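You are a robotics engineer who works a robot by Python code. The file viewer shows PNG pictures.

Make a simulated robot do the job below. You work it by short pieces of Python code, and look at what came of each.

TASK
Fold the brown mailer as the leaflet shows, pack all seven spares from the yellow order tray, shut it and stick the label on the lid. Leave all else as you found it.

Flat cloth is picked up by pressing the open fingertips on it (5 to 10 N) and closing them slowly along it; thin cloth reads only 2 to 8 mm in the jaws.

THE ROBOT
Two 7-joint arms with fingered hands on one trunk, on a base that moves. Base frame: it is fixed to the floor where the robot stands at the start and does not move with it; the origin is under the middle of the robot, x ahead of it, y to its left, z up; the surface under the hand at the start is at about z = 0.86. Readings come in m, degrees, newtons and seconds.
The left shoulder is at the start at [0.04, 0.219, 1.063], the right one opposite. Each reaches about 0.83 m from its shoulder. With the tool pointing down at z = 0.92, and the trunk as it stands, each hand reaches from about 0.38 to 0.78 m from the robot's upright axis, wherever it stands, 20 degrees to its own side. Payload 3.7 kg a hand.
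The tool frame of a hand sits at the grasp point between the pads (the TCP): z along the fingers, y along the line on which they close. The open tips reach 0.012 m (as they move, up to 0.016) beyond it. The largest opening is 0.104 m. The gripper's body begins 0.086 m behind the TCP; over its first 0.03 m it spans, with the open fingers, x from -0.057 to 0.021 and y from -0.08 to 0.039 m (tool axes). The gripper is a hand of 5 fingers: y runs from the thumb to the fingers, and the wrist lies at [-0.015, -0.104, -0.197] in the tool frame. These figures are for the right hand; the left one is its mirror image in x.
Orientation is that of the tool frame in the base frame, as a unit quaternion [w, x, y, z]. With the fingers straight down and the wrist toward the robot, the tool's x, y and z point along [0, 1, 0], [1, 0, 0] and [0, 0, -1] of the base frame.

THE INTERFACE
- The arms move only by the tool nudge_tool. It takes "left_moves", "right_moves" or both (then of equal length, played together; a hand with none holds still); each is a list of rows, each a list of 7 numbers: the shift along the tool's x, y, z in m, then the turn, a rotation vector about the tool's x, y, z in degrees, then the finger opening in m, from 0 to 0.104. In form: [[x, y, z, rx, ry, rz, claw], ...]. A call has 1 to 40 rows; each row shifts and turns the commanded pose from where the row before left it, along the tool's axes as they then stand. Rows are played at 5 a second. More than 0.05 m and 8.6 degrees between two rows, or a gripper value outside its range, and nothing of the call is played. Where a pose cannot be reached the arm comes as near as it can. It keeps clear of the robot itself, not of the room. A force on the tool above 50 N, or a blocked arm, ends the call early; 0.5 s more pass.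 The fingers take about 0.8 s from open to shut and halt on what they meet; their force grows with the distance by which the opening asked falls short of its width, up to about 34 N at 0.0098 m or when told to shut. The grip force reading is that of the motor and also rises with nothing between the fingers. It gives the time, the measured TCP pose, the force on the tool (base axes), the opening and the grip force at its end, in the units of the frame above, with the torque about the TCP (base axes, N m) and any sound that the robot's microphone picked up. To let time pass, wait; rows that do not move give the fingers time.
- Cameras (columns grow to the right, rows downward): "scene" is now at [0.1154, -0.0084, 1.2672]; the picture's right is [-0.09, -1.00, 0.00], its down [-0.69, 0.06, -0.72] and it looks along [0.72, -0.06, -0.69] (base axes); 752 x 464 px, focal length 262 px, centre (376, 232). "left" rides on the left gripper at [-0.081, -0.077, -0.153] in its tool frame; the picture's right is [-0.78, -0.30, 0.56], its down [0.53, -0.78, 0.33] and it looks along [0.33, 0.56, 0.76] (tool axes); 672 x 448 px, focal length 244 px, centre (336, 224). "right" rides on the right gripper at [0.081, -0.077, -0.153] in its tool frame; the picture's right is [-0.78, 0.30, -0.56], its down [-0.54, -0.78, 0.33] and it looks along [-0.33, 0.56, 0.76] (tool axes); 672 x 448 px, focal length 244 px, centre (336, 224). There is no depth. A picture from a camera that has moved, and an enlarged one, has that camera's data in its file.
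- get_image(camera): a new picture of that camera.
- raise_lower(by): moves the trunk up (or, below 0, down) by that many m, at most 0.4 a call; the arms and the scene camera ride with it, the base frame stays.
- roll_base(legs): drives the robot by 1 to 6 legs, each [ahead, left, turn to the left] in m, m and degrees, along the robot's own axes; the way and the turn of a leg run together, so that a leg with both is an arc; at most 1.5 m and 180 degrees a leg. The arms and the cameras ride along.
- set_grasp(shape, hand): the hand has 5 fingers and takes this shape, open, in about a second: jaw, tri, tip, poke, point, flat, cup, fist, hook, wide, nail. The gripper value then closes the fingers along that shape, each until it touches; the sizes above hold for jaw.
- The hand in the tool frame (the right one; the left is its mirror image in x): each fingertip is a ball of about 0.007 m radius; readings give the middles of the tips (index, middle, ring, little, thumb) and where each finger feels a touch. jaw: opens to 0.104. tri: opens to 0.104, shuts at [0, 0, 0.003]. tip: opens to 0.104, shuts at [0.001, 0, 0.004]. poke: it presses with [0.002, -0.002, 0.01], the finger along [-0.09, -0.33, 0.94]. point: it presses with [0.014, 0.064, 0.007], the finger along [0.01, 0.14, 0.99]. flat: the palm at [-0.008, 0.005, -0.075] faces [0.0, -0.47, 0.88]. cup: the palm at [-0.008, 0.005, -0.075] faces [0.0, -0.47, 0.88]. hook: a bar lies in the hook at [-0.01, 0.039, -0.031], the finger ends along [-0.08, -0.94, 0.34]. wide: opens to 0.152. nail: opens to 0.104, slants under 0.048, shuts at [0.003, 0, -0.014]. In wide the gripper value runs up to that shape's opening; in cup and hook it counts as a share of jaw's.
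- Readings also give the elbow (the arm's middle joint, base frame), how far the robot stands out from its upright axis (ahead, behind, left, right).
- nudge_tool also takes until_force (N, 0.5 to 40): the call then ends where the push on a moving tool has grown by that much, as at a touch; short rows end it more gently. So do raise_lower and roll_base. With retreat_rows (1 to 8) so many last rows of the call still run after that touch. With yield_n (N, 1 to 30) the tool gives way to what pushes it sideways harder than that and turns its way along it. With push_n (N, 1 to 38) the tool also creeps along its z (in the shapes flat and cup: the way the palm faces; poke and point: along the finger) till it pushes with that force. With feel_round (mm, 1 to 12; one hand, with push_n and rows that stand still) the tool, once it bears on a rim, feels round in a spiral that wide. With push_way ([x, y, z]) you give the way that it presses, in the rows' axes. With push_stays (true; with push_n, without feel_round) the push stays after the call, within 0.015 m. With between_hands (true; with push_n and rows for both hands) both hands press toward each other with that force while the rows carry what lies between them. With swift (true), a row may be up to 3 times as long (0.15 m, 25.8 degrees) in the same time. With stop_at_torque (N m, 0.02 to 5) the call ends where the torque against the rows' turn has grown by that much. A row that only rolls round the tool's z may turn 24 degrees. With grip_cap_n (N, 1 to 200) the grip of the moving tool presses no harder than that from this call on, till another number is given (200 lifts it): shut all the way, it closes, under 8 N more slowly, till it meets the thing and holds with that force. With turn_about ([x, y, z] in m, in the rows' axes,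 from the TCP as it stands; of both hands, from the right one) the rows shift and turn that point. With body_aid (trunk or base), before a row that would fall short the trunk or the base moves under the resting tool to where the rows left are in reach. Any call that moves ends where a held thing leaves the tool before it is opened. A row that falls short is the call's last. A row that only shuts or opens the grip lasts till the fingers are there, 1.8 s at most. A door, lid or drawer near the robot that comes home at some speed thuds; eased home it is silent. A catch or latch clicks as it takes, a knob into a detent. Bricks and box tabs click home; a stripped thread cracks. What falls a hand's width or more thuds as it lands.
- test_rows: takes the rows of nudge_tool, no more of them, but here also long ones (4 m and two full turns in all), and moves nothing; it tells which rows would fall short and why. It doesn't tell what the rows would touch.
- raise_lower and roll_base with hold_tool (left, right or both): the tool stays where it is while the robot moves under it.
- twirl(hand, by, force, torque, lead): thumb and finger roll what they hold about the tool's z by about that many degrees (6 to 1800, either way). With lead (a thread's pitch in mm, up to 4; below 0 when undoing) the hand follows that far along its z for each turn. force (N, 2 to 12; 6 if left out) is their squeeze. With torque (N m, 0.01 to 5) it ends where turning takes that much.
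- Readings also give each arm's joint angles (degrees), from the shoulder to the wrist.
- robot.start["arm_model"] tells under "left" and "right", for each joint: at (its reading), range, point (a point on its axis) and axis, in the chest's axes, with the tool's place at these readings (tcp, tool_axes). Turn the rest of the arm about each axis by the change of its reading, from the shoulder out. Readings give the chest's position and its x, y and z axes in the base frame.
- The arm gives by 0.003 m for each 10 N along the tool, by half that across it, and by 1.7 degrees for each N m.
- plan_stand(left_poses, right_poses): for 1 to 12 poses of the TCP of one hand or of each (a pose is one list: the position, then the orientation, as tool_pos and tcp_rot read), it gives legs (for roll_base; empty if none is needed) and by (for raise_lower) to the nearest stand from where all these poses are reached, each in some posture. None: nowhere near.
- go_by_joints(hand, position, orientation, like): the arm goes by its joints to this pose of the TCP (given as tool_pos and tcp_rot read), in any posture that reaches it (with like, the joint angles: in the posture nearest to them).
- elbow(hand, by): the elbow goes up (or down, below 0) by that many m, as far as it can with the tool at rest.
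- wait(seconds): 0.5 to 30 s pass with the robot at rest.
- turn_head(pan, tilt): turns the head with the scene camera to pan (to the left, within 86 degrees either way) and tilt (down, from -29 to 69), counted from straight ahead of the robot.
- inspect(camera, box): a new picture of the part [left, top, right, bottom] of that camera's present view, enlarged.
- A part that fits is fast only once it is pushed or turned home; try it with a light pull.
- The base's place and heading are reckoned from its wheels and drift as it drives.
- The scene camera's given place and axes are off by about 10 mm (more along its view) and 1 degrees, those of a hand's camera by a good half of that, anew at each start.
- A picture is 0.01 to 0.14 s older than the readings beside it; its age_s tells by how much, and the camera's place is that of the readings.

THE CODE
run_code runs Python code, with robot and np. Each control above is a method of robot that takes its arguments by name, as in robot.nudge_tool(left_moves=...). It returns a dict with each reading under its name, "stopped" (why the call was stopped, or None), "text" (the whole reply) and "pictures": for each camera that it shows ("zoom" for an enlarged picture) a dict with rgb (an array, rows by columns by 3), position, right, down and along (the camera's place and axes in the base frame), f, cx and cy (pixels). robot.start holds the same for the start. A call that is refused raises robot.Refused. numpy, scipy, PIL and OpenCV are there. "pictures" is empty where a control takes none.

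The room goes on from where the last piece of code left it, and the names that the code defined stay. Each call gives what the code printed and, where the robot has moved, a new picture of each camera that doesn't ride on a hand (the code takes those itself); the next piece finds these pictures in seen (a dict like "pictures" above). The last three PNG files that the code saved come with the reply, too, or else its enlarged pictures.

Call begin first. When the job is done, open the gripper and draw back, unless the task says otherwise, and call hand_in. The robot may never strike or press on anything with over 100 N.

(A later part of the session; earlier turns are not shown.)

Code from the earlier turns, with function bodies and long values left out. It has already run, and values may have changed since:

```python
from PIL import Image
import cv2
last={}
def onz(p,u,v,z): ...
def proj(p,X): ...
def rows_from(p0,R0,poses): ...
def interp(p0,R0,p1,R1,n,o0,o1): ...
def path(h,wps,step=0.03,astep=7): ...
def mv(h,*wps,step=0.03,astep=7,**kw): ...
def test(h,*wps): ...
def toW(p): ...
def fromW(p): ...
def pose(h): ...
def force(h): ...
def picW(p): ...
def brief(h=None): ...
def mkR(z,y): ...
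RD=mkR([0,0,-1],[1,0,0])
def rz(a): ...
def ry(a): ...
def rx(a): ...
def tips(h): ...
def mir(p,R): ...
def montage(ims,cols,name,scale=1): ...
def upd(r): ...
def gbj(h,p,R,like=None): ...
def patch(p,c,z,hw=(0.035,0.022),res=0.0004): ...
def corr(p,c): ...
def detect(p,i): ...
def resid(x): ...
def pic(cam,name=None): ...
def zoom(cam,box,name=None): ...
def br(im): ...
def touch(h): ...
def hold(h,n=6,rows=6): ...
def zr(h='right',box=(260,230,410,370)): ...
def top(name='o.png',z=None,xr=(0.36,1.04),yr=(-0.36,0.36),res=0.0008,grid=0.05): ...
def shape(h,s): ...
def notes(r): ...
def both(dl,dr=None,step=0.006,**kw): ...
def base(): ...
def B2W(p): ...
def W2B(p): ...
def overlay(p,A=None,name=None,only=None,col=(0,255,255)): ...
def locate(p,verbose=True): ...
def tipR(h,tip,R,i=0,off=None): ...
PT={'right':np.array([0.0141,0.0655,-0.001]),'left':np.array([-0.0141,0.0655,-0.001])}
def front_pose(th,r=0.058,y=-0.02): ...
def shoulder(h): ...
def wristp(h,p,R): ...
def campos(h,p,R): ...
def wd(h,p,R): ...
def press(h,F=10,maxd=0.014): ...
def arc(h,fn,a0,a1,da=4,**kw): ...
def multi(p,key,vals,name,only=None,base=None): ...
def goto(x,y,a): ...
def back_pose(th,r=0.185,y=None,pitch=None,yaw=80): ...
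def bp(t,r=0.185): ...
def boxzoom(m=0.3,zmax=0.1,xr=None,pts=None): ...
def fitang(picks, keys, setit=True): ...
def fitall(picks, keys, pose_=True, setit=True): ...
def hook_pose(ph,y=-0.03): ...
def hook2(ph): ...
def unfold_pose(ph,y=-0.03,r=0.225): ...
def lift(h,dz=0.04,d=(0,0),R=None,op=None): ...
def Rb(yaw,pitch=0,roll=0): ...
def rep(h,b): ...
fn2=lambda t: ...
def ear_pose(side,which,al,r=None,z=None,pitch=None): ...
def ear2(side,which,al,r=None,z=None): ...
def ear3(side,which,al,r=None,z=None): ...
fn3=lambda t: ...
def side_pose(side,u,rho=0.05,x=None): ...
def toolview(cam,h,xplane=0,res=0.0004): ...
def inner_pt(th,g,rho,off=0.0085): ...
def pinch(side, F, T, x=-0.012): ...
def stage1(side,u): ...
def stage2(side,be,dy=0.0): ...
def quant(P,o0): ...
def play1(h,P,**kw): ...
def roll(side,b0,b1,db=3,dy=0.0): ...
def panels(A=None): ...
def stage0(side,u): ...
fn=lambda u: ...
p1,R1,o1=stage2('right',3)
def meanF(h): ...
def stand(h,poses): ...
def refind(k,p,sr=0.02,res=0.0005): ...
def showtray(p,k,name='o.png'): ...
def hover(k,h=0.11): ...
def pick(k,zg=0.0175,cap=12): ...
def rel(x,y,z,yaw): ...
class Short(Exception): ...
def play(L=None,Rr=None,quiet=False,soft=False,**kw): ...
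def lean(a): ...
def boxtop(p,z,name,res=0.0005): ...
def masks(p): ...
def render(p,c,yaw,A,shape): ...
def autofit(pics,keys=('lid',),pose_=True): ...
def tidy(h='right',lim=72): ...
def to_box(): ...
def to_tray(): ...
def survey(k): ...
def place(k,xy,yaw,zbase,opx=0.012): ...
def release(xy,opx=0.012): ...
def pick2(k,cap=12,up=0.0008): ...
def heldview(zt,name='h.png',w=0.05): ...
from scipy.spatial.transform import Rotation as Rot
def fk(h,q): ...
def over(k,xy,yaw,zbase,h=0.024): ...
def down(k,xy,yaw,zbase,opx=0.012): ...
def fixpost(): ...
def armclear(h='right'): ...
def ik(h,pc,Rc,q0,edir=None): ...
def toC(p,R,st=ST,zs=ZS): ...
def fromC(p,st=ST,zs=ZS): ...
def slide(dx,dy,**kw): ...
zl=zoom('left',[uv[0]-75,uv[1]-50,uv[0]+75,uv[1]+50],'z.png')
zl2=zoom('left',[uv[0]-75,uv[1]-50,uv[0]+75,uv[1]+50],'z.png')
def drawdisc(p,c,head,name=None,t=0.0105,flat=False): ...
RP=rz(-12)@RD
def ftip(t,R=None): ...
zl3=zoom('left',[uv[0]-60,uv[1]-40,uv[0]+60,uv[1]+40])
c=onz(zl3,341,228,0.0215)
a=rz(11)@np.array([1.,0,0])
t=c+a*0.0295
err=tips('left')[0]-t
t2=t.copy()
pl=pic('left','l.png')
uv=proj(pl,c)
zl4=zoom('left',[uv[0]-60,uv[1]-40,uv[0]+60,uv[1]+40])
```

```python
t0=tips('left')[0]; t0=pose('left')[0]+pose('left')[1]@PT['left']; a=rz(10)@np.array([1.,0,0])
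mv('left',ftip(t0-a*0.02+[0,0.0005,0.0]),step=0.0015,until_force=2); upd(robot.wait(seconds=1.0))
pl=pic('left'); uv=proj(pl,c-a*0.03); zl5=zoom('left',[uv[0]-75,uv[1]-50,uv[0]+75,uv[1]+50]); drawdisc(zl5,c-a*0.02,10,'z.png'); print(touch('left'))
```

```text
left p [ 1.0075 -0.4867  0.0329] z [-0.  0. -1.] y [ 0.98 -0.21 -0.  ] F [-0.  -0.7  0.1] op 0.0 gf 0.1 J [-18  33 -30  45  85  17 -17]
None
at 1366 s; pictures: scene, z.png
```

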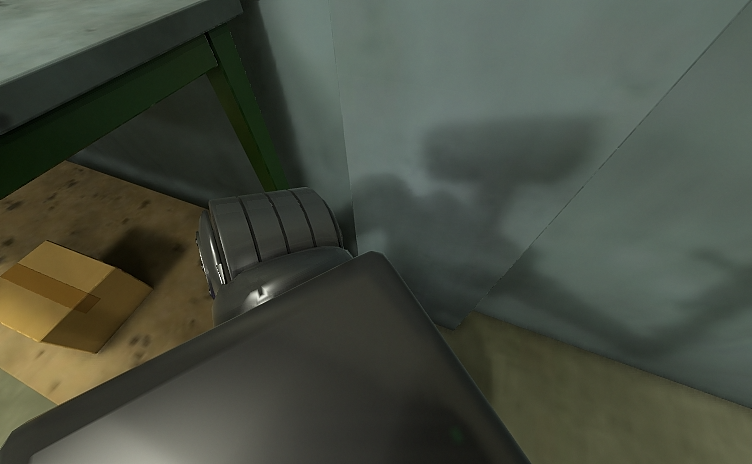

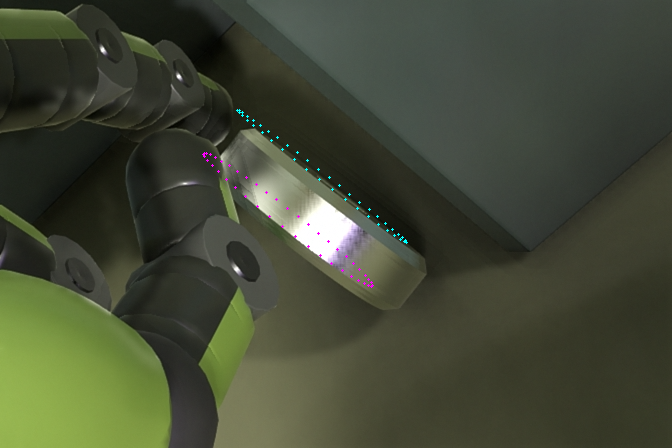

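```python
t1=pose('left')[0]+pose('left')[1]@PT['left']; a=rz(9)@np.array([1.,0,0])
mv('left',ftip(t1-a*0.055+[0,0.001,0.0]),step=0.0015,until_force=2); upd(robot.wait(seconds=1.5))
t2=tips('left')[0]; cc=t2-a*0.028; cc[2]=0.0215
pl=pic('left','l.png'); uv=proj(pl,cc); zl5=zoom('left',[uv[0]-75,uv[1]-50,uv[0]+75,uv[1]+50]); drawdisc(zl5,cc,9,'z.png'); print(touch('left'),cc)
```

```text
left p [ 0.9524 -0.4943  0.0321] z [-0.  0. -1.] y [ 0.98 -0.21 -0.  ] F [ 0.2 -0.   0. ] op 0.0 gf 0.0 J [-25  30 -25  52  89  20 -26]
None [ 0.9848 -0.5255  0.0215]
at 1376 s; pictures: scene, l.png, z.png
```

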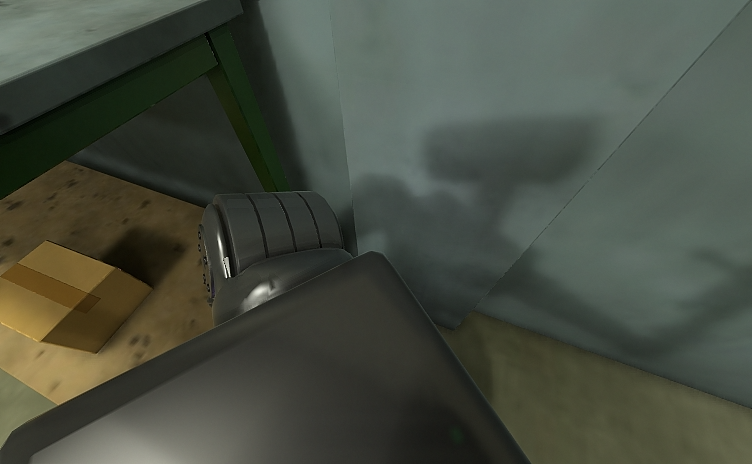

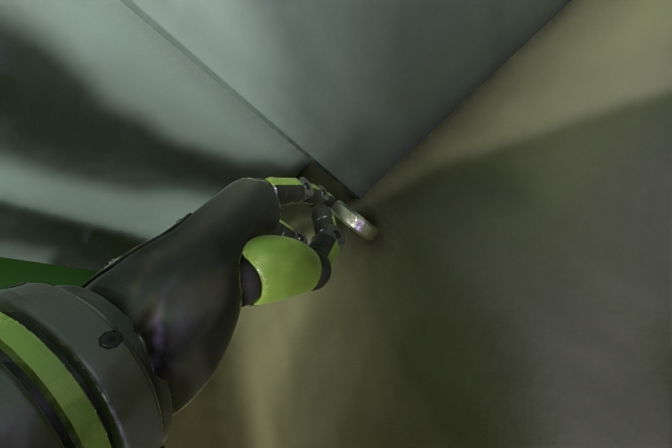

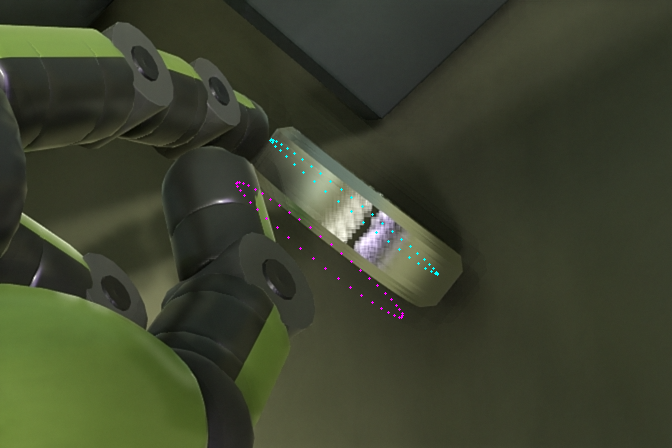

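```python
t1=pose('left')[0]+pose('left')[1]@PT['left']
mv('left',ftip(t1+[0.003,0,0.004]),ftip(t1+[0.003,0,0.035]),step=0.006,quiet=True)
slide(-0.05,0.0,until_force=6); RP=rz(-18)@RD
mv('left',ftip([1.003,-0.522,0.066]),step=0.01); upd(robot.wait(seconds=0.5))
cc=np.array([0.980,-0.5295,0.0215]); pl=pic('left','l.png'); uv=proj(pl,cc); zl5=zoom('left',[uv[0]-60,uv[1]-40,uv[0]+60,uv[1]+40]); drawdisc(zl5,cc,9,'z.png');
```

```text
base [  0.5422  -0.735  -39.9   ] None
left p [ 0.9454 -0.4882  0.0661] z [ 0. -0. -1.] y [ 0.95 -0.31  0.  ] F [ 0.8 -0.3  0.2] op 0.0 gf 0.0 J [-28  36 -20  60  92  13 -32]
at 1381 s; pictures: scene, l.png, z.png
```

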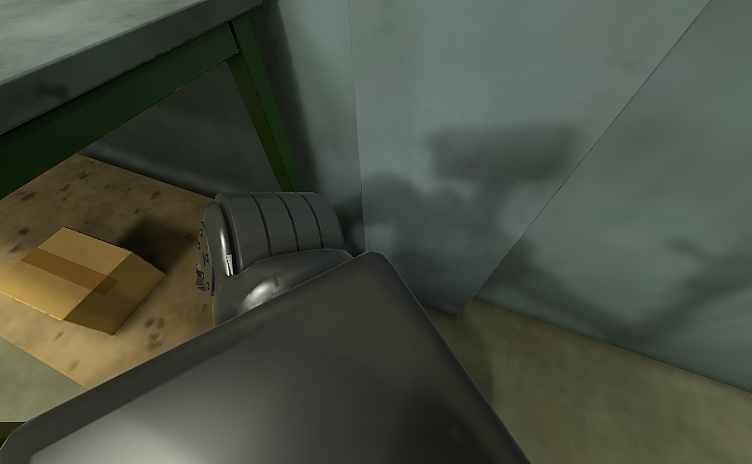

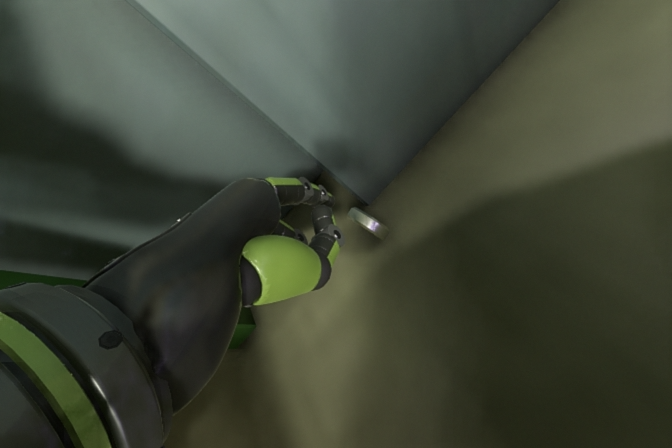

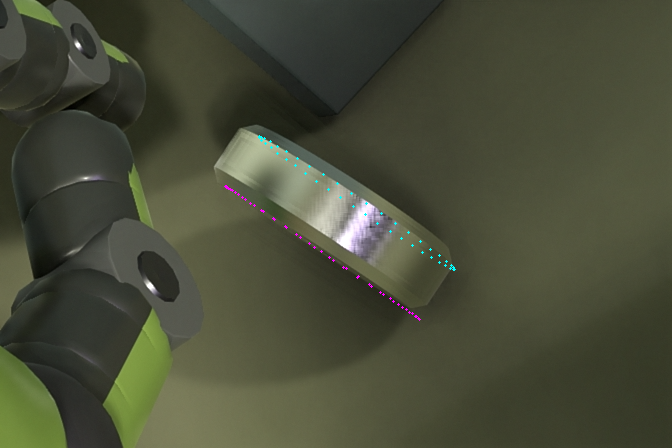

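```python
c=onz(zl5,336,216,0.0215); print(c); a=rz(9)@np.array([1.,0,0])
t=c+a*0.030; t[2]=0.06; mv('left',ftip(t),step=0.006,quiet=True); upd(robot.wait(seconds=0.5)); err=tips('left')[0]-t; print(err)
t[2]=0.033; t[:2]-=0.5*err[:2]; mv('left',ftip(t),step=0.005,until_force=1.5); upd(robot.wait(seconds=0.5)); print(tips('left')[0]-c)
mv('left',ftip(t-a*0.062),step=0.0017,until_force=2); upd(robot.wait(seconds=1.5))
t1=pose('left')[0]+pose('left')[1]@PT['left']
mv('left',ftip(t1+[0.003,0,0.004]),ftip(t1+[0.003,0,0.04]),step=0.006,quiet=True); upd(robot.wait(seconds=0.5))
cc=c-a*0.062; pl=pic('left','l.png'); uv=proj(pl,cc); zl5=zoom('left',[uv[0]-60,uv[1]-40,uv[0]+60,uv[1]+40]); drawdisc(zl5,cc,9,'z.png'); print(cc)
```

```text
[ 0.9821 -0.5306  0.0215]
[-0.0012 -0.0016 -0.0025]
left p [ 0.953  -0.4885  0.0327] z [-0. -0. -1.] y [ 0.95 -0.31 -0.  ] F [ 0.2 -1.1  0.2] op 0.0 gf 0.1 J [-17  35 -36  44  75  18  -7]
[0.0279 0.0091 0.0111]
left p [ 0.8971 -0.5016  0.0325] z [-0. -0. -1.] y [ 0.95 -0.31 -0.  ] F [-0.3  0.3 -0.7] op 0.0 gf 0.2 J [-26  30 -27  53  81  20 -22]
[ 0.9208 -0.5403  0.0215]
at 1396 s; pictures: scene, l.png, z.png
```

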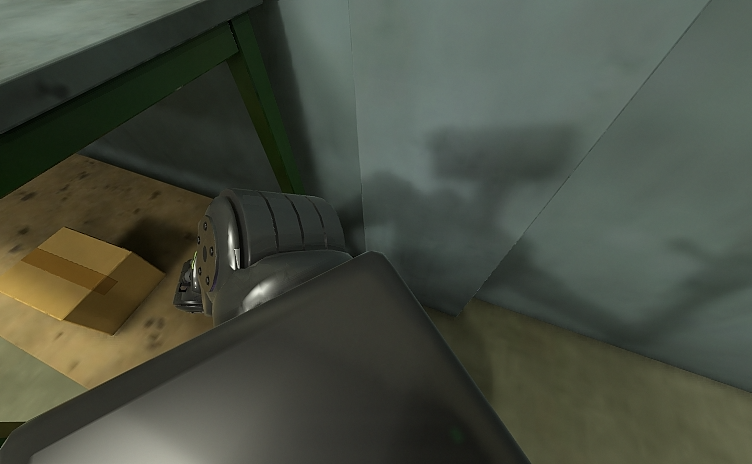

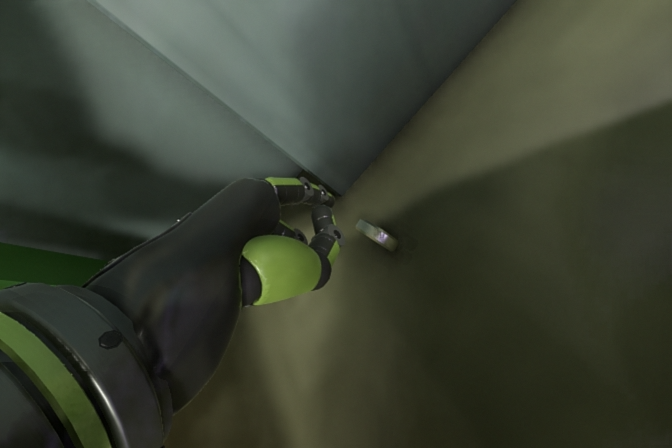

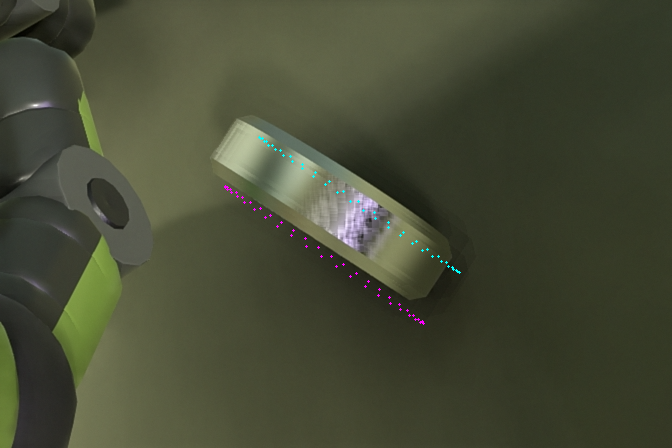

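```python
c=onz(zl5,331,207,0.0215); print(c)
a=rz(9.5)@np.array([1.,0,0]); n=rz(9.5)@np.array([0,1.,0])
RG=Rot.from_rotvec(-n*np.radians(12)).as_matrix()@rz(-80.5)@RD; print(RG[:,2],RG[:,1])
pg=c-RG@np.array([0,0,0.003]); print(wristp('left',pg,RG),campos('left',pg,RG),wd('left',pg,RG))
p,R=pose('left'); w0=([0.89,-0.50,0.105],R); w1=(pg+[-0.01,0.01,0.085],RG)
test('left',w0,w1,(pg,RG))
```

```text
[ 0.9252 -0.5419  0.0215]
[ 0.2051  0.0343 -0.9781] [ 0.165  -0.9863 -0.    ]
[ 0.8815 -0.4438  0.2202] [ 0.8023 -0.4844  0.1573] 0.5939328114363018
every row is in reach
left fingertips at the last pose, as now bent (base frame): [[1.041, -0.571, 0.021], [1.027, -0.502, 0.082], [1.04, -0.495, 0.09], [1.05, -0.491, 0.097], [1.021, -0.544, 0.046]]
at 1396 s; pictures: scene
```

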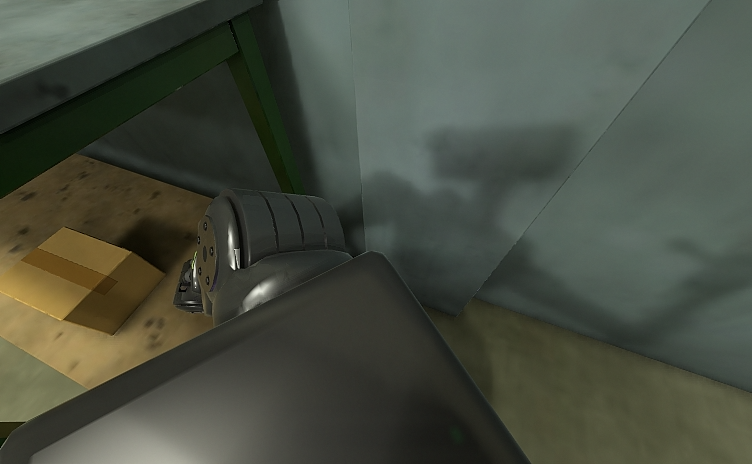

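```python
mv('left',w0,w1,step=0.015,astep=5); print(toW(last['left_elbow'])); shape('left','tri')
mv('left',(pg+[-0.01,0,0.06],RG,0.04),step=0.01); upd(robot.wait(seconds=0.5))
pl=pic('left','l.png'); uv=proj(pl,c); zl6=zoom('left',[uv[0]-60,uv[1]-40,uv[0]+60,uv[1]+40]); drawdisc(zl6,c,9.5,'z.png',t=0.012);
```

```text
left p [ 0.9147 -0.5319  0.1082] z [ 0.21  0.04 -0.98] y [ 0.17 -0.99 -0.  ] F [-0.1  0.1 -0.1] op 0.0 gf 0.0 J [-20  56 -52  72  50  20 -25]
[ 0.8288 -0.3626  0.587 ]
left tri 0.0963 [[-0.0087, 0.0576, 0.0029], [0.0093, 0.055, 0.0047], [0.0247, -0.0086, -0.056], [0.0359, -0.0089, -0.0639], [-0.0021, -0.0522, 0.0041]]
left p [ 0.9153 -0.5408  0.0853] z [ 0.2   0.03 -0.98] y [ 0.17 -0.99  0.  ] F [-0.1  0.7  0.5] op 0.0431 gf 3.2 J [-15  52 -56  65  46  22 -20]
at 1402 s; pictures: scene, l.png, z.png
```

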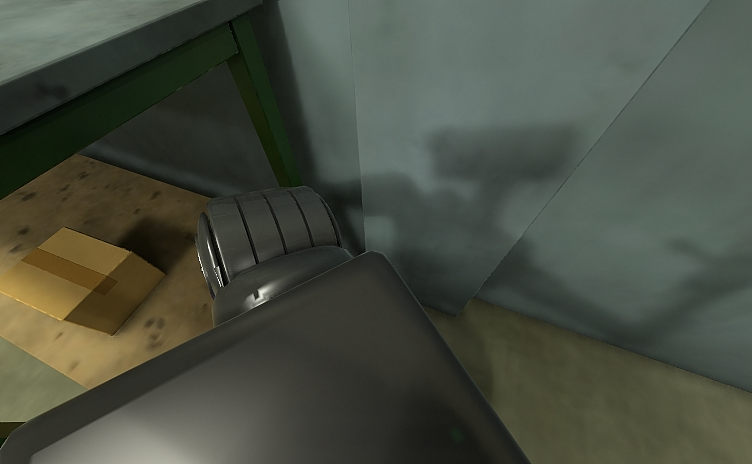

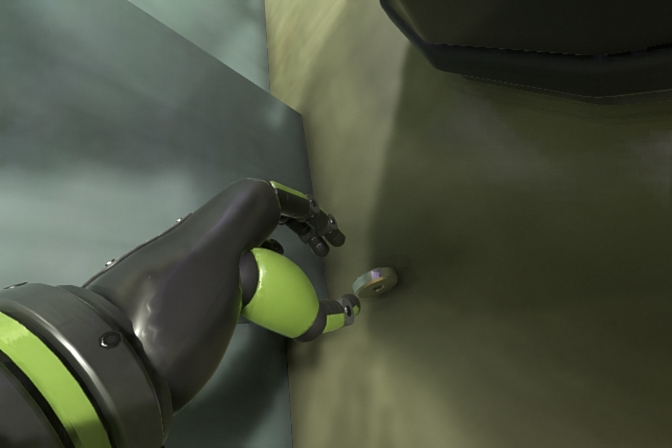

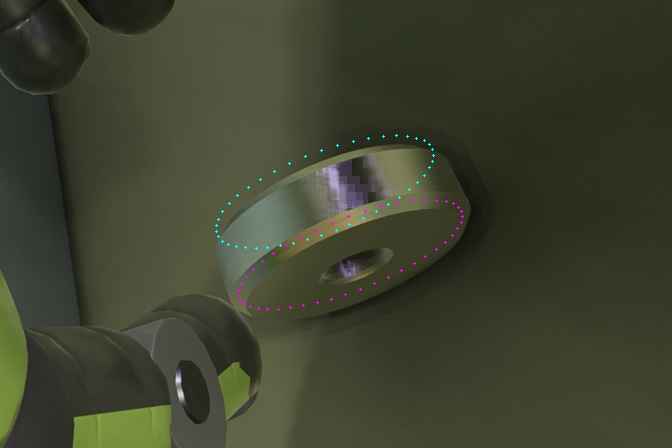

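```python
c=c+n*0.0015; pg=c-RG@np.array([0,0,0.003])
mv('left',(pg+[-0.003,0,0.025],RG,0.04),step=0.008,quiet=True); mv('left',(pg,RG,0.04),step=0.005,until_force=2); upd(robot.wait(seconds=0.5)); print(pose('left')[0]-pg,touch('left'))
p,R=pose('left'); mv('left',(pg,RG,0.026),quiet=True); upd(robot.wait(seconds=0.6)); print(tips('left')[[0,1,4]]-c)
pl=pic('left'); uv=proj(pl,c); zl6=zoom('left',[uv[0]-75,uv[1]-50,uv[0]+75,uv[1]+50]); drawdisc(zl6,c,9.5,'z.png',t=0.012);
```

```text
left p [ 0.9241 -0.5387  0.0242] z [ 0.21  0.03 -0.98] y [ 0.17 -0.99  0.  ] F [0. 0. 0.] op 0.0385 gf 0.0 J [ -2  38 -70  33  36  35  -4]
[-0.0002  0.0016 -0.0002] None
[[-0.0033 -0.0228 -0.0041]
 [ 0.0131 -0.0184  0.0002]
 [-0.0033  0.0187 -0.0003]]
at 1407 s; pictures: scene, z.png
```

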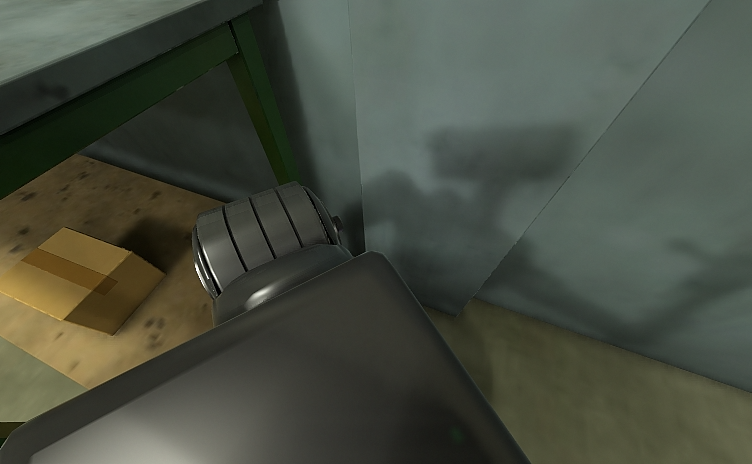

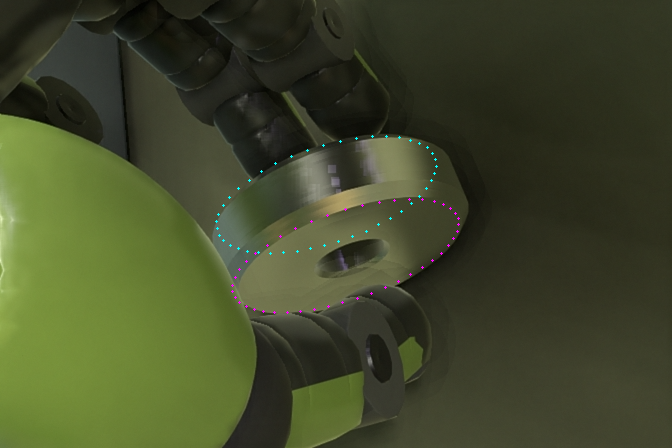

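```python
p,R=pose('left'); r=play1('left',[(p,R,0.0)]*2,grip_cap_n=18); upd(robot.wait(seconds=0.5)); brief('left'); print(touch('left'))
r=mv('left',(p+[0,0,0.04],R,0),step=0.008); upd(robot.wait(seconds=4)); print(last['left_opening'],touch('left'),meanF('left'))
pl=pic('left'); uv=proj(pl,pose('left')[0]); zoom('left',[uv[0]-75,uv[1]-50,uv[0]+75,uv[1]+50],'z.png');
```

```text
left p [ 0.9244 -0.541   0.0237] z [ 0.21  0.04 -0.98] y [ 0.17 -0.99 -0.  ] F [ 0.9 -1.4  1.3] op 0.0041 gf 17.8 J [ -3  38 -70  34  36  34  -4]
[[-0.0102, 0.0065, 0.0041], [0.0094, 0.0076, 0.0033], None, None, [-0.0001, -0.0053, 0.0011]]
left p [ 0.9245 -0.5405  0.0645] z [ 0.21  0.03 -0.98] y [ 0.17 -0.99  0.  ] F [-0.6 -0.5 -1.2] op 0.0029 gf 18.0 J [-10  48 -61  55  41  25 -13]
0.0034 [[-0.0071, 0.0061, 0.0039], [0.0102, 0.0056, 0.003], None, None, [0.0008, -0.0063, 0.0006]] [ 0.15 -0.03 -1.55]
at 1416 s; pictures: scene, z.png
```

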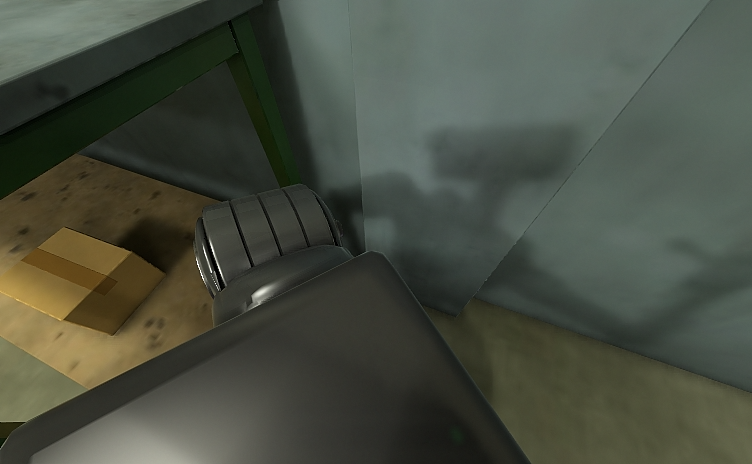

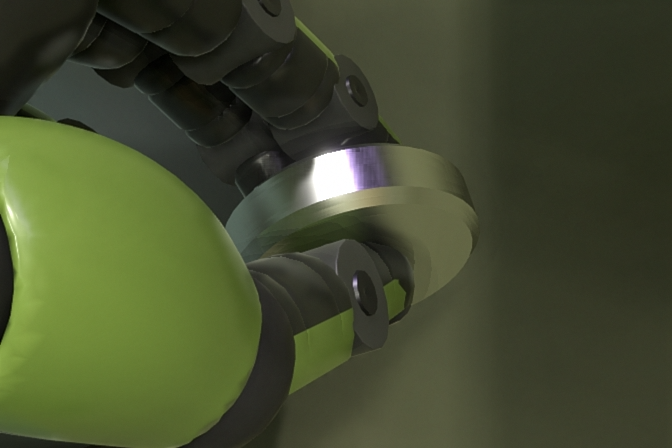

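```python
slide(-0.10,-0.10); slide(-0.22,-0.17); print(touch('left'),last['left_opening'],toW(last['left_elbow']))
r=upd(robot.raise_lower(by=0.22)); r=upd(robot.raise_lower(by=0.212)); notes(r); print(r['stopped'],shoulder('left'),last['trunk travel left (down, up)'],last['stands out']); brief('left'); print(touch('left'))
LGOOD=[62,64,-30,118,84,-90,16]
q0=np.array(last['left_joint angles']); q1=np.array(LGOOD,float)
for s in np.linspace(0,1,7):
    p,R,pts=fk('left',q0+(q1-q0)*s); print(np.round(p,3),np.round(R[:,2],2),np.round(R[:,1],2))
```

```text
base [  0.4413  -0.8383 -39.9   ] None
base [  0.2221  -1.0034 -40.1   ] None
[[-0.0072, 0.0054, 0.0039], [0.0085, 0.0045, 0.0027], None, None, [-0.0005, -0.0071, 0.0017]] 0.0031 [ 0.5108 -0.6732  0.5486]
None [ 0.3876 -0.8625  1.2008] [-0.439, 0.032] [0.468, 0.317, 0.518, 0.595]
left p [ 0.6047 -0.8097  0.4956] z [ 0.21  0.03 -0.98] y [ 0.17 -0.99  0.  ] F [ 0.1  0.1 -1.5] op 0.0034 gf 18.0 J [-10  48 -62  55  42  26 -14]
[[-0.0078, 0.004, 0.0035], [0.0076, 0.0048, 0.0022], None, None, [-0.0004, -0.007, 0.0012]]
[ 0.169  0.399 -0.704] [ 0.14  0.16 -0.98] [ 0.76 -0.65  0.01]
[ 0.318  0.386 -0.652] [ 0.12  0.12 -0.99] [ 0.87 -0.49  0.05]
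[ 0.436  0.358 -0.557] [ 0.1   0.02 -1.  ] [ 0.93 -0.37  0.08]
[ 0.51   0.322 -0.43 ] [ 0.08 -0.1  -0.99] [ 0.94 -0.33  0.1 ]
[ 0.529  0.287 -0.293] [ 0.04 -0.16 -0.99] [ 0.93 -0.36  0.1 ]
[ 0.497  0.266 -0.169] [ 0.01 -0.14 -0.99] [ 0.9  -0.44  0.07]
[ 0.429  0.267 -0.076] [ 0.01 -0.01 -1.  ] [ 0.87 -0.5   0.01]
at 1426 s; pictures: scene
```

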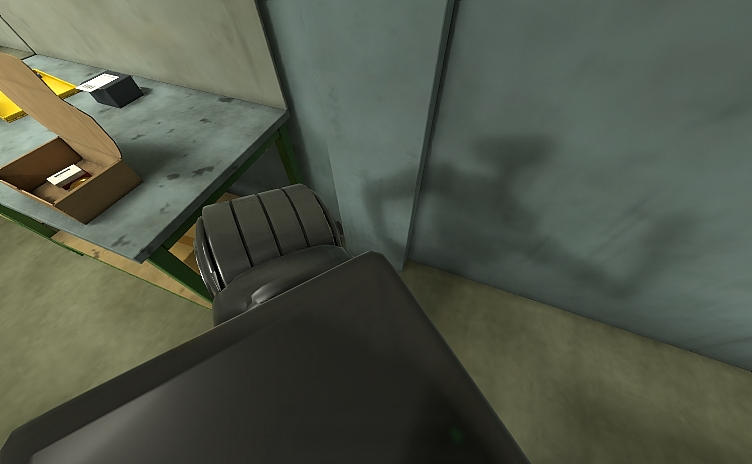

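```python
gbj('left',*rel(0.43,0.27,1.13,-30),like=LGOOD); print(touch('left'))
pl=pic('left'); uv=proj(pl,pose('left')[0]); zoom('left',[uv[0]-75,uv[1]-50,uv[0]+75,uv[1]+50],'z.png')
upd(robot.turn_head(pan=25,tilt=25)); ps=pic('scene'); uv=proj(ps,pose('left')[0]); zoom('scene',[uv[0]-62,uv[1]-45,uv[0]+62,uv[1]+32],'z2.png');
```

```text
left p [ 0.7253 -1.0741  1.1297] z [ 0.  0. -1.] y [ 0.34 -0.94  0.  ] F [ 0.6 -0.7 -2.1] op 0.0032 gf 17.3 J [ 63  64 -29 117  85 -92  15]
[[-0.0104, 0.0051, 0.0032], [0.0081, 0.0043, 0.0027], None, None, [-0.0008, -0.007, 0.0013]]
at 1431 s; pictures: scene, z.png, z2.png
```

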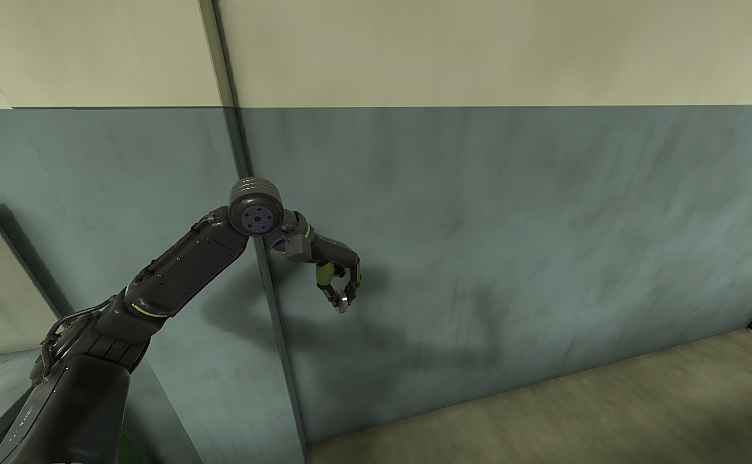

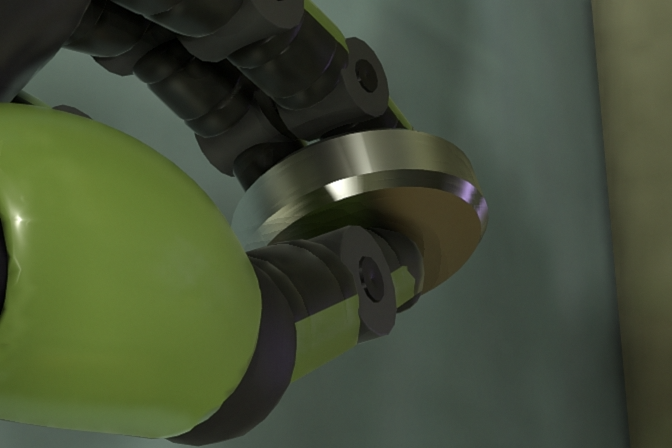

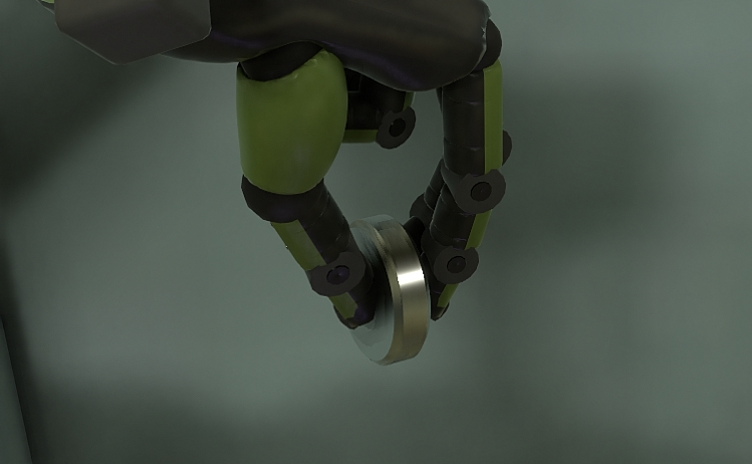

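```python
goto(0.10,-0.98,0); goto(-0.07,-0.80,0); goto(-0.07,-0.17,0); print(touch('left')); goto(-0.01,-0.17,0); print(touch('left'))
upd(robot.turn_head(pan=14,tilt=48)); pz=boxzoom(); autofit([pz]); autofit([pz]); overlay(pz,None,'o.png')
```

```text
base [ 0.0997 -0.982  -0.5   ] None
base [-0.0736 -0.8036 -0.8   ] None
base [-0.0778 -0.1636  0.2   ] None
[[-0.0082, 0.0035, 0.0012], [0.0081, 0.0053, 0.0026], None, None, [0.0007, -0.0069, 0.0021]]
base [-0.0076 -0.169   0.1   ] None
[[-0.0076, 0.0044, 0.0026], [0.0093, 0.005, 0.0018], None, None, [0.0008, -0.0073, 0.0018]]
fit [ 0.5139 -0.0228] -3.02 {'lid': -0.9}
fit [ 0.5139 -0.0228] -3.02 {'lid': -0.9}
at 1444 s; pictures: scene, o.png
```

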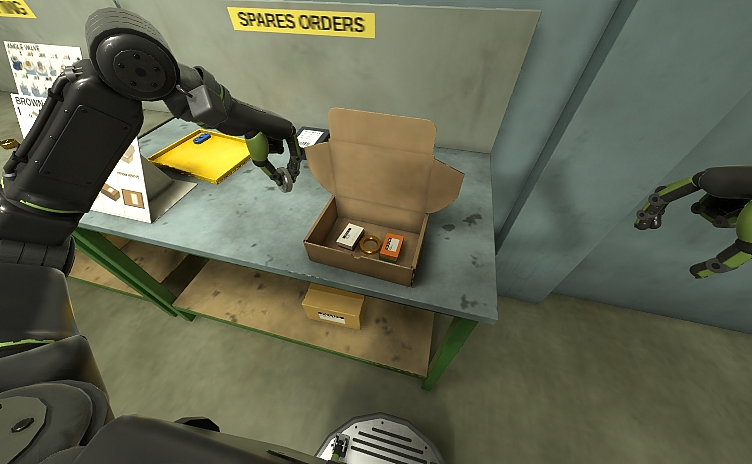

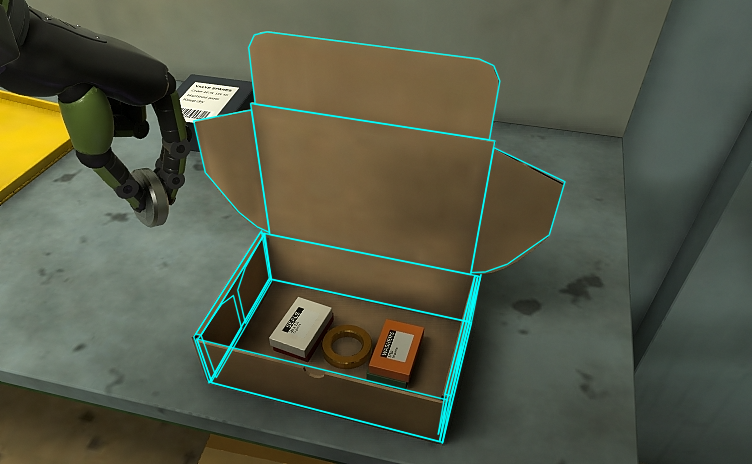

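```python
R=Rb(0,-15); xy=(-0.017,-0.002)
wps=[(B2W([-0.05,0.01,0.17]),Rb(0,-5)),(B2W([*xy,0.125]),R),(B2W([*xy,0.058]),R)]
print([round(wd('left',*w),3) for w in wps]); test('left',*wps,(B2W([*xy,0.03]),R))
mv('left',*wps,step=0.015); upd(robot.wait(seconds=0.5)); print(W2B(pose('left')[0]),touch('left'))
pl=pic('left','l.png'); boxtop(pl,0.011,'o.png');
```

```text
[np.float64(0.351), np.float64(0.42), np.float64(0.424)]
every row is in reach
left fingertips at the last pose, as now bent (base frame): [[0.526, -0.082, 0.89], [0.525, -0.066, 0.89], [0.527, -0.049, 0.959], [0.525, -0.037, 0.965], [0.509, -0.076, 0.894]]
left p [ 0.4978 -0.024   0.9224] z [-0.26  0.01 -0.97] y [ 0.97 -0.05 -0.26] F [ 0.   1.2 -1.2] op 0.0034 gf 18.1 J [ 57  34 -56 100  48 -93  48]
[-0.0161 -0.002   0.0588] [[-0.0092, 0.005, 0.0035], [0.0071, 0.0048, 0.0018], None, None, [0.0, -0.0068, 0.0013]]
at 1449 s; pictures: scene, l.png, o.png
```

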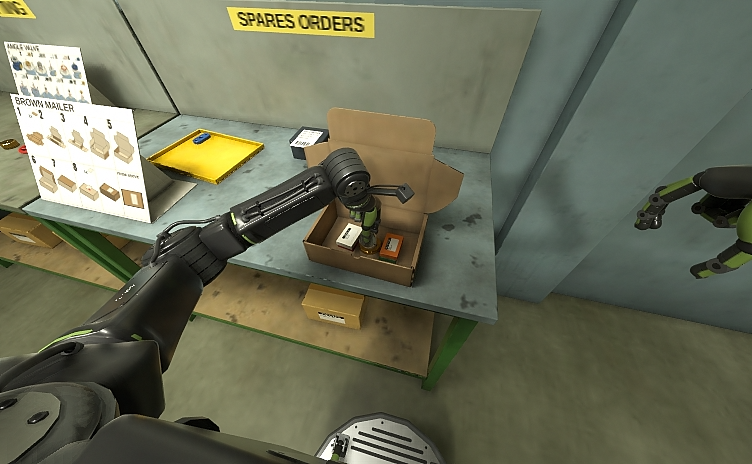

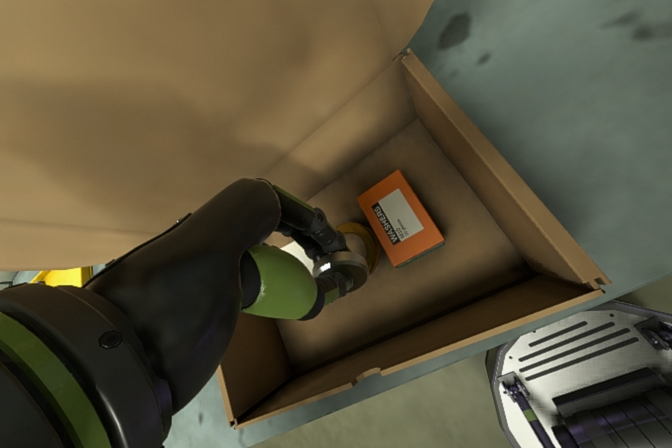

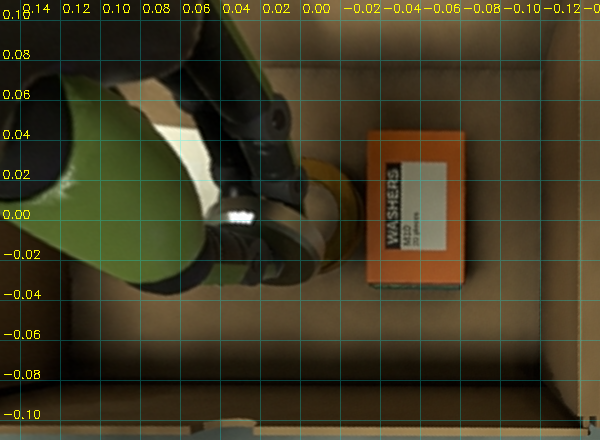

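```python
r=mv('left',(B2W([-0.016,-0.002,0.026]),R),step=0.003,until_force=2.5); print(W2B(pose('left')[0]),meanF('left'),touch('left'))
pl=pic('left'); uv=proj(pl,pose('left')[0]); zoom('left',[uv[0]-75,uv[1]-45,uv[0]+75,uv[1]+55],'z.png');
```

```text
left p [ 0.4965 -0.0234  0.8987] z [-0.26  0.02 -0.97] y [ 0.96 -0.05 -0.26] F [-0.3  0.5  0.3] op 0.0038 gf 18.3 J [ 54  34 -56  99  46 -90  48]
STOPPED stopped in row 10 (left hand): the force on the tool changed by as much as was asked; the commanded pose now lies on the row's line, as far along as the tool got
[-0.0174 -0.0015  0.0352] [-0.23 -0.29 -0.45] [[-0.0081, 0.0045, 0.0027], [0.0078, 0.0042, 0.0021], None, None, [0.0013, -0.0072, 0.0017]]
at 1453 s; pictures: scene, z.png
```

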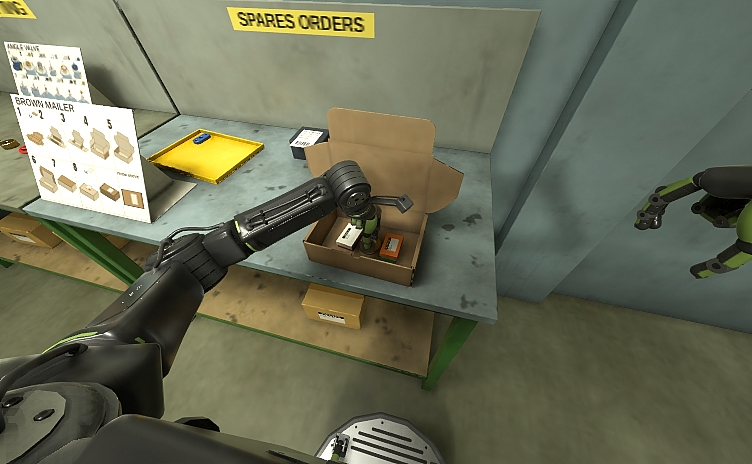

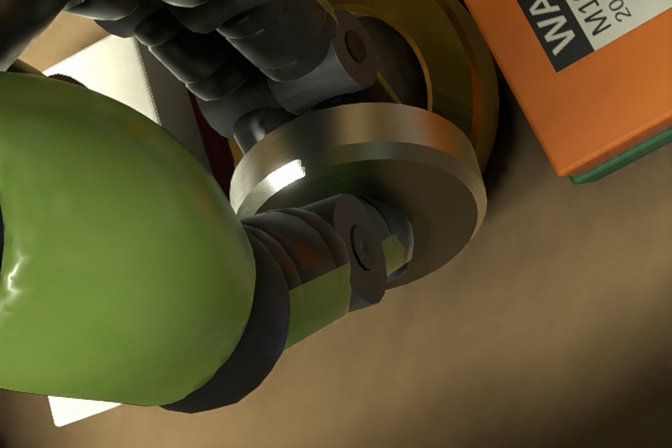

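```python
p,R0=pose('left'); pb=W2B(p)
mv('left',(B2W(pb+[0.006,0,0.0]),Rb(0,-13),0.014),(B2W(pb+[0.016,0,0.0]),Rb(0,-9),0.028),(B2W(pb+[0.024,0,0.0]),Rb(0,-5),0.038),step=0.003); upd(robot.wait(seconds=0.8)); print(W2B(pose('left')[0]),meanF('left'),touch('left'))
pl=pic('left'); uv=proj(pl,pose('left')[0]); zoom('left',[uv[0]-75,uv[1]-45,uv[0]+75,uv[1]+55],'z.png');
```

```text
left p [ 0.5205 -0.0257  0.8995] z [-0.09 -0.   -1.  ] y [ 0.99 -0.05 -0.09] F [ 0.8  0.5 -0.6] op 0.0379 gf 0.0 J [ 52  35 -57 102  38 -83  50]
[ 0.0068 -0.0024  0.0361] [-0.28 -0.15 -0.2 ] None
at 1456 s; pictures: scene, z.png
```

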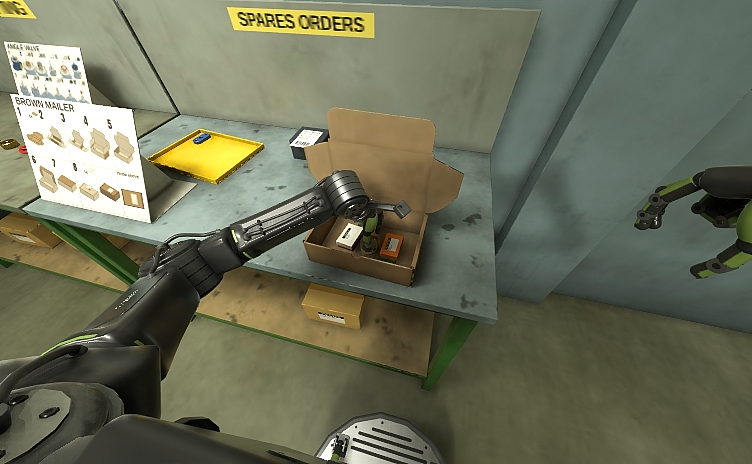

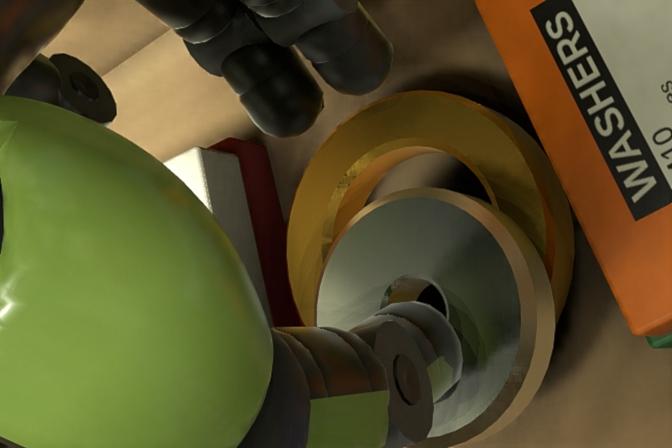

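```python
pb=W2B(pose('left')[0]); mv('left',(B2W(pb+[-0.003,0,0.03]),Rb(0,0),0.038),(B2W([-0.02,0.03,0.10]),Rb(0,0),0.038),step=0.01); upd(robot.wait(seconds=0.5))
pl=pic('left','l.png'); boxtop(pl,0.024,'o.png');
```

```text
left p [0.4957 0.0088 0.9638] z [ 0. -0. -1.] y [ 1.   -0.05  0.  ] F [-0.2 -0.2  0.3] op 0.0379 gf 0.1 J [ 53  44 -51 115  40 -87  51]
at 1459 s; pictures: scene, l.png, o.png
```

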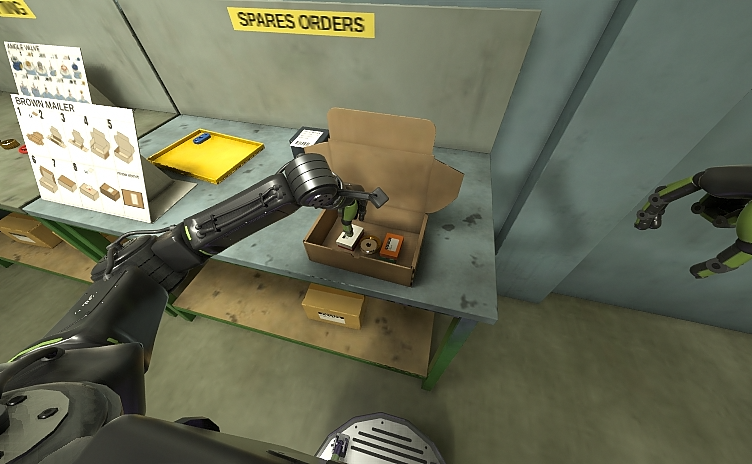

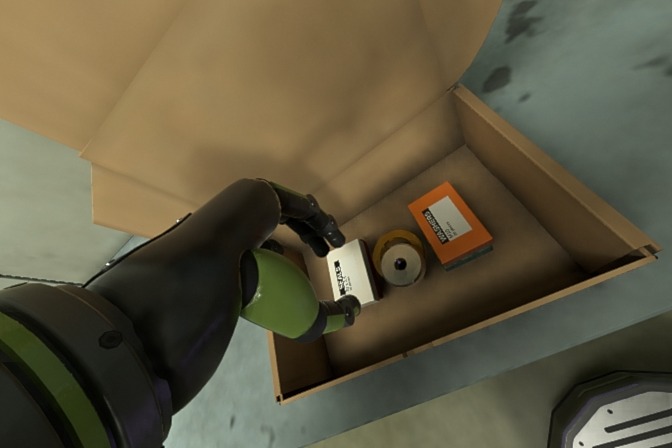

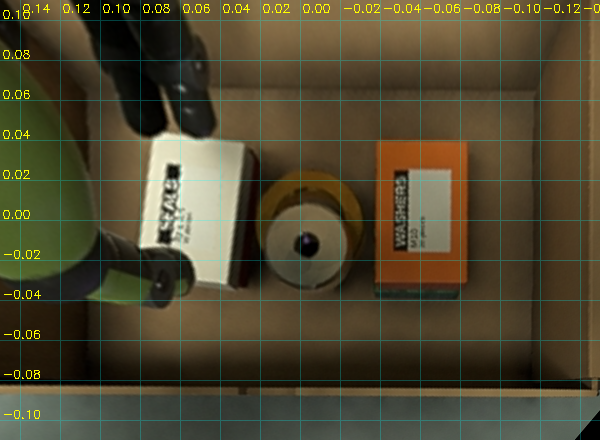

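```python
R=Rb(0,0)
mv('left',(B2W([0.002,-0.003,0.09]),R,0.082),(B2W([0.002,-0.003,0.04]),R,0.082),step=0.012,quiet=True); upd(robot.wait(seconds=0.5))
r=mv('left',(B2W([0.002,-0.003,0.0245]),R,0.082),step=0.004,until_force=2); print(W2B(pose('left')[0]),touch('left'))
if not r['stopped']:
    p,R1=pose('left'); play1('left',[(p,R1,o) for o in(0.074,0.066,0.058,0.052,0.046,0.046)]); print(touch('left'))
    play1('left',[(p,R1,0.06),(p,R1,0.07)],quiet=True)
mv('left',(B2W([0.002,-0.003,0.06]),R,0.07),(B2W([0.0,0.0,0.125]),R,0.07),(B2W([-0.05,0.04,0.19]),R,0.07),step=0.015); upd(robot.wait(seconds=0.5))
pl=pic('left','l.png'); boxtop(pl,0.024,'o.png');
```

```text
left p [ 0.5161 -0.0267  0.8877] z [ 0. -0. -1.] y [ 1.   -0.05  0.  ] F [-0.2 -0.4 -0.3] op 0.0822 gf 0.2 J [ 48  37 -58 106  30 -79  53]
[ 0.0024 -0.0038  0.0242] None
[None, [0.0083, 0.0238, 0.0041], None, None, None]
Traceback (most recent call last):
  File "code197", line 6, in <module>
    play1('left',[(p,R1,0.06),(p,R1,0.07)],quiet=True)
    ~~~~~^^^^^^^^^^^^^^^^^^^^^^^^^^^^^^^^^^^^^^^^^^^^^
  File "code94", line 12, in play1
    def play1(h,P,**kw): return play(L=P,quiet=True,**kw) if h=='left' else play(Rr=P,quiet=True,**kw)
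                                ~~~~^^^^^^^^^^^^^^^^^^^^^
TypeError: play() got multiple values for keyword argument 'quiet'
at 1465 s; pictures: scene
```

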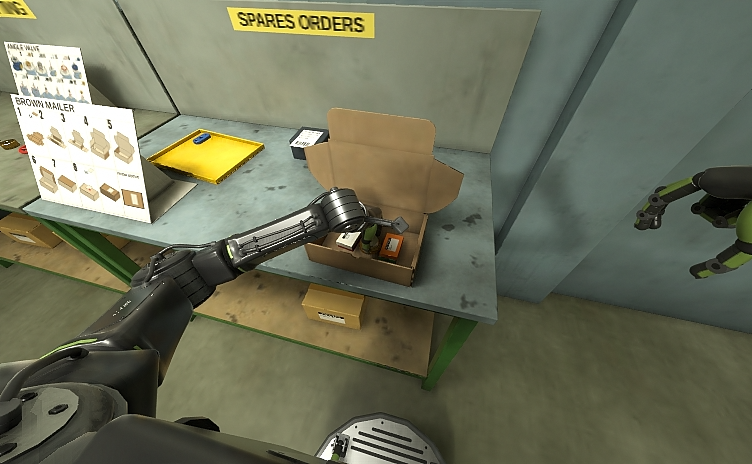

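```python
play1('left',[(p,R1,0.06),(p,R1,0.07)])
mv('left',(B2W([0.002,-0.003,0.06]),R,0.07),(B2W([0.0,0.0,0.125]),R,0.07),(B2W([-0.05,0.04,0.19]),R,0.07),step=0.015); upd(robot.wait(seconds=0.5))
pl=pic('left','l.png'); boxtop(pl,0.024,'o.png');
```

```text
left p [0.4672 0.022  1.0524] z [ 0. -0. -1.] y [ 1.   -0.05  0.  ] F [ 0.6  0.2 -1. ] op 0.0697 gf 0.0 J [  62   46  -44  122   52 -100   52]
at 1470 s; pictures: scene, l.png, o.png
```

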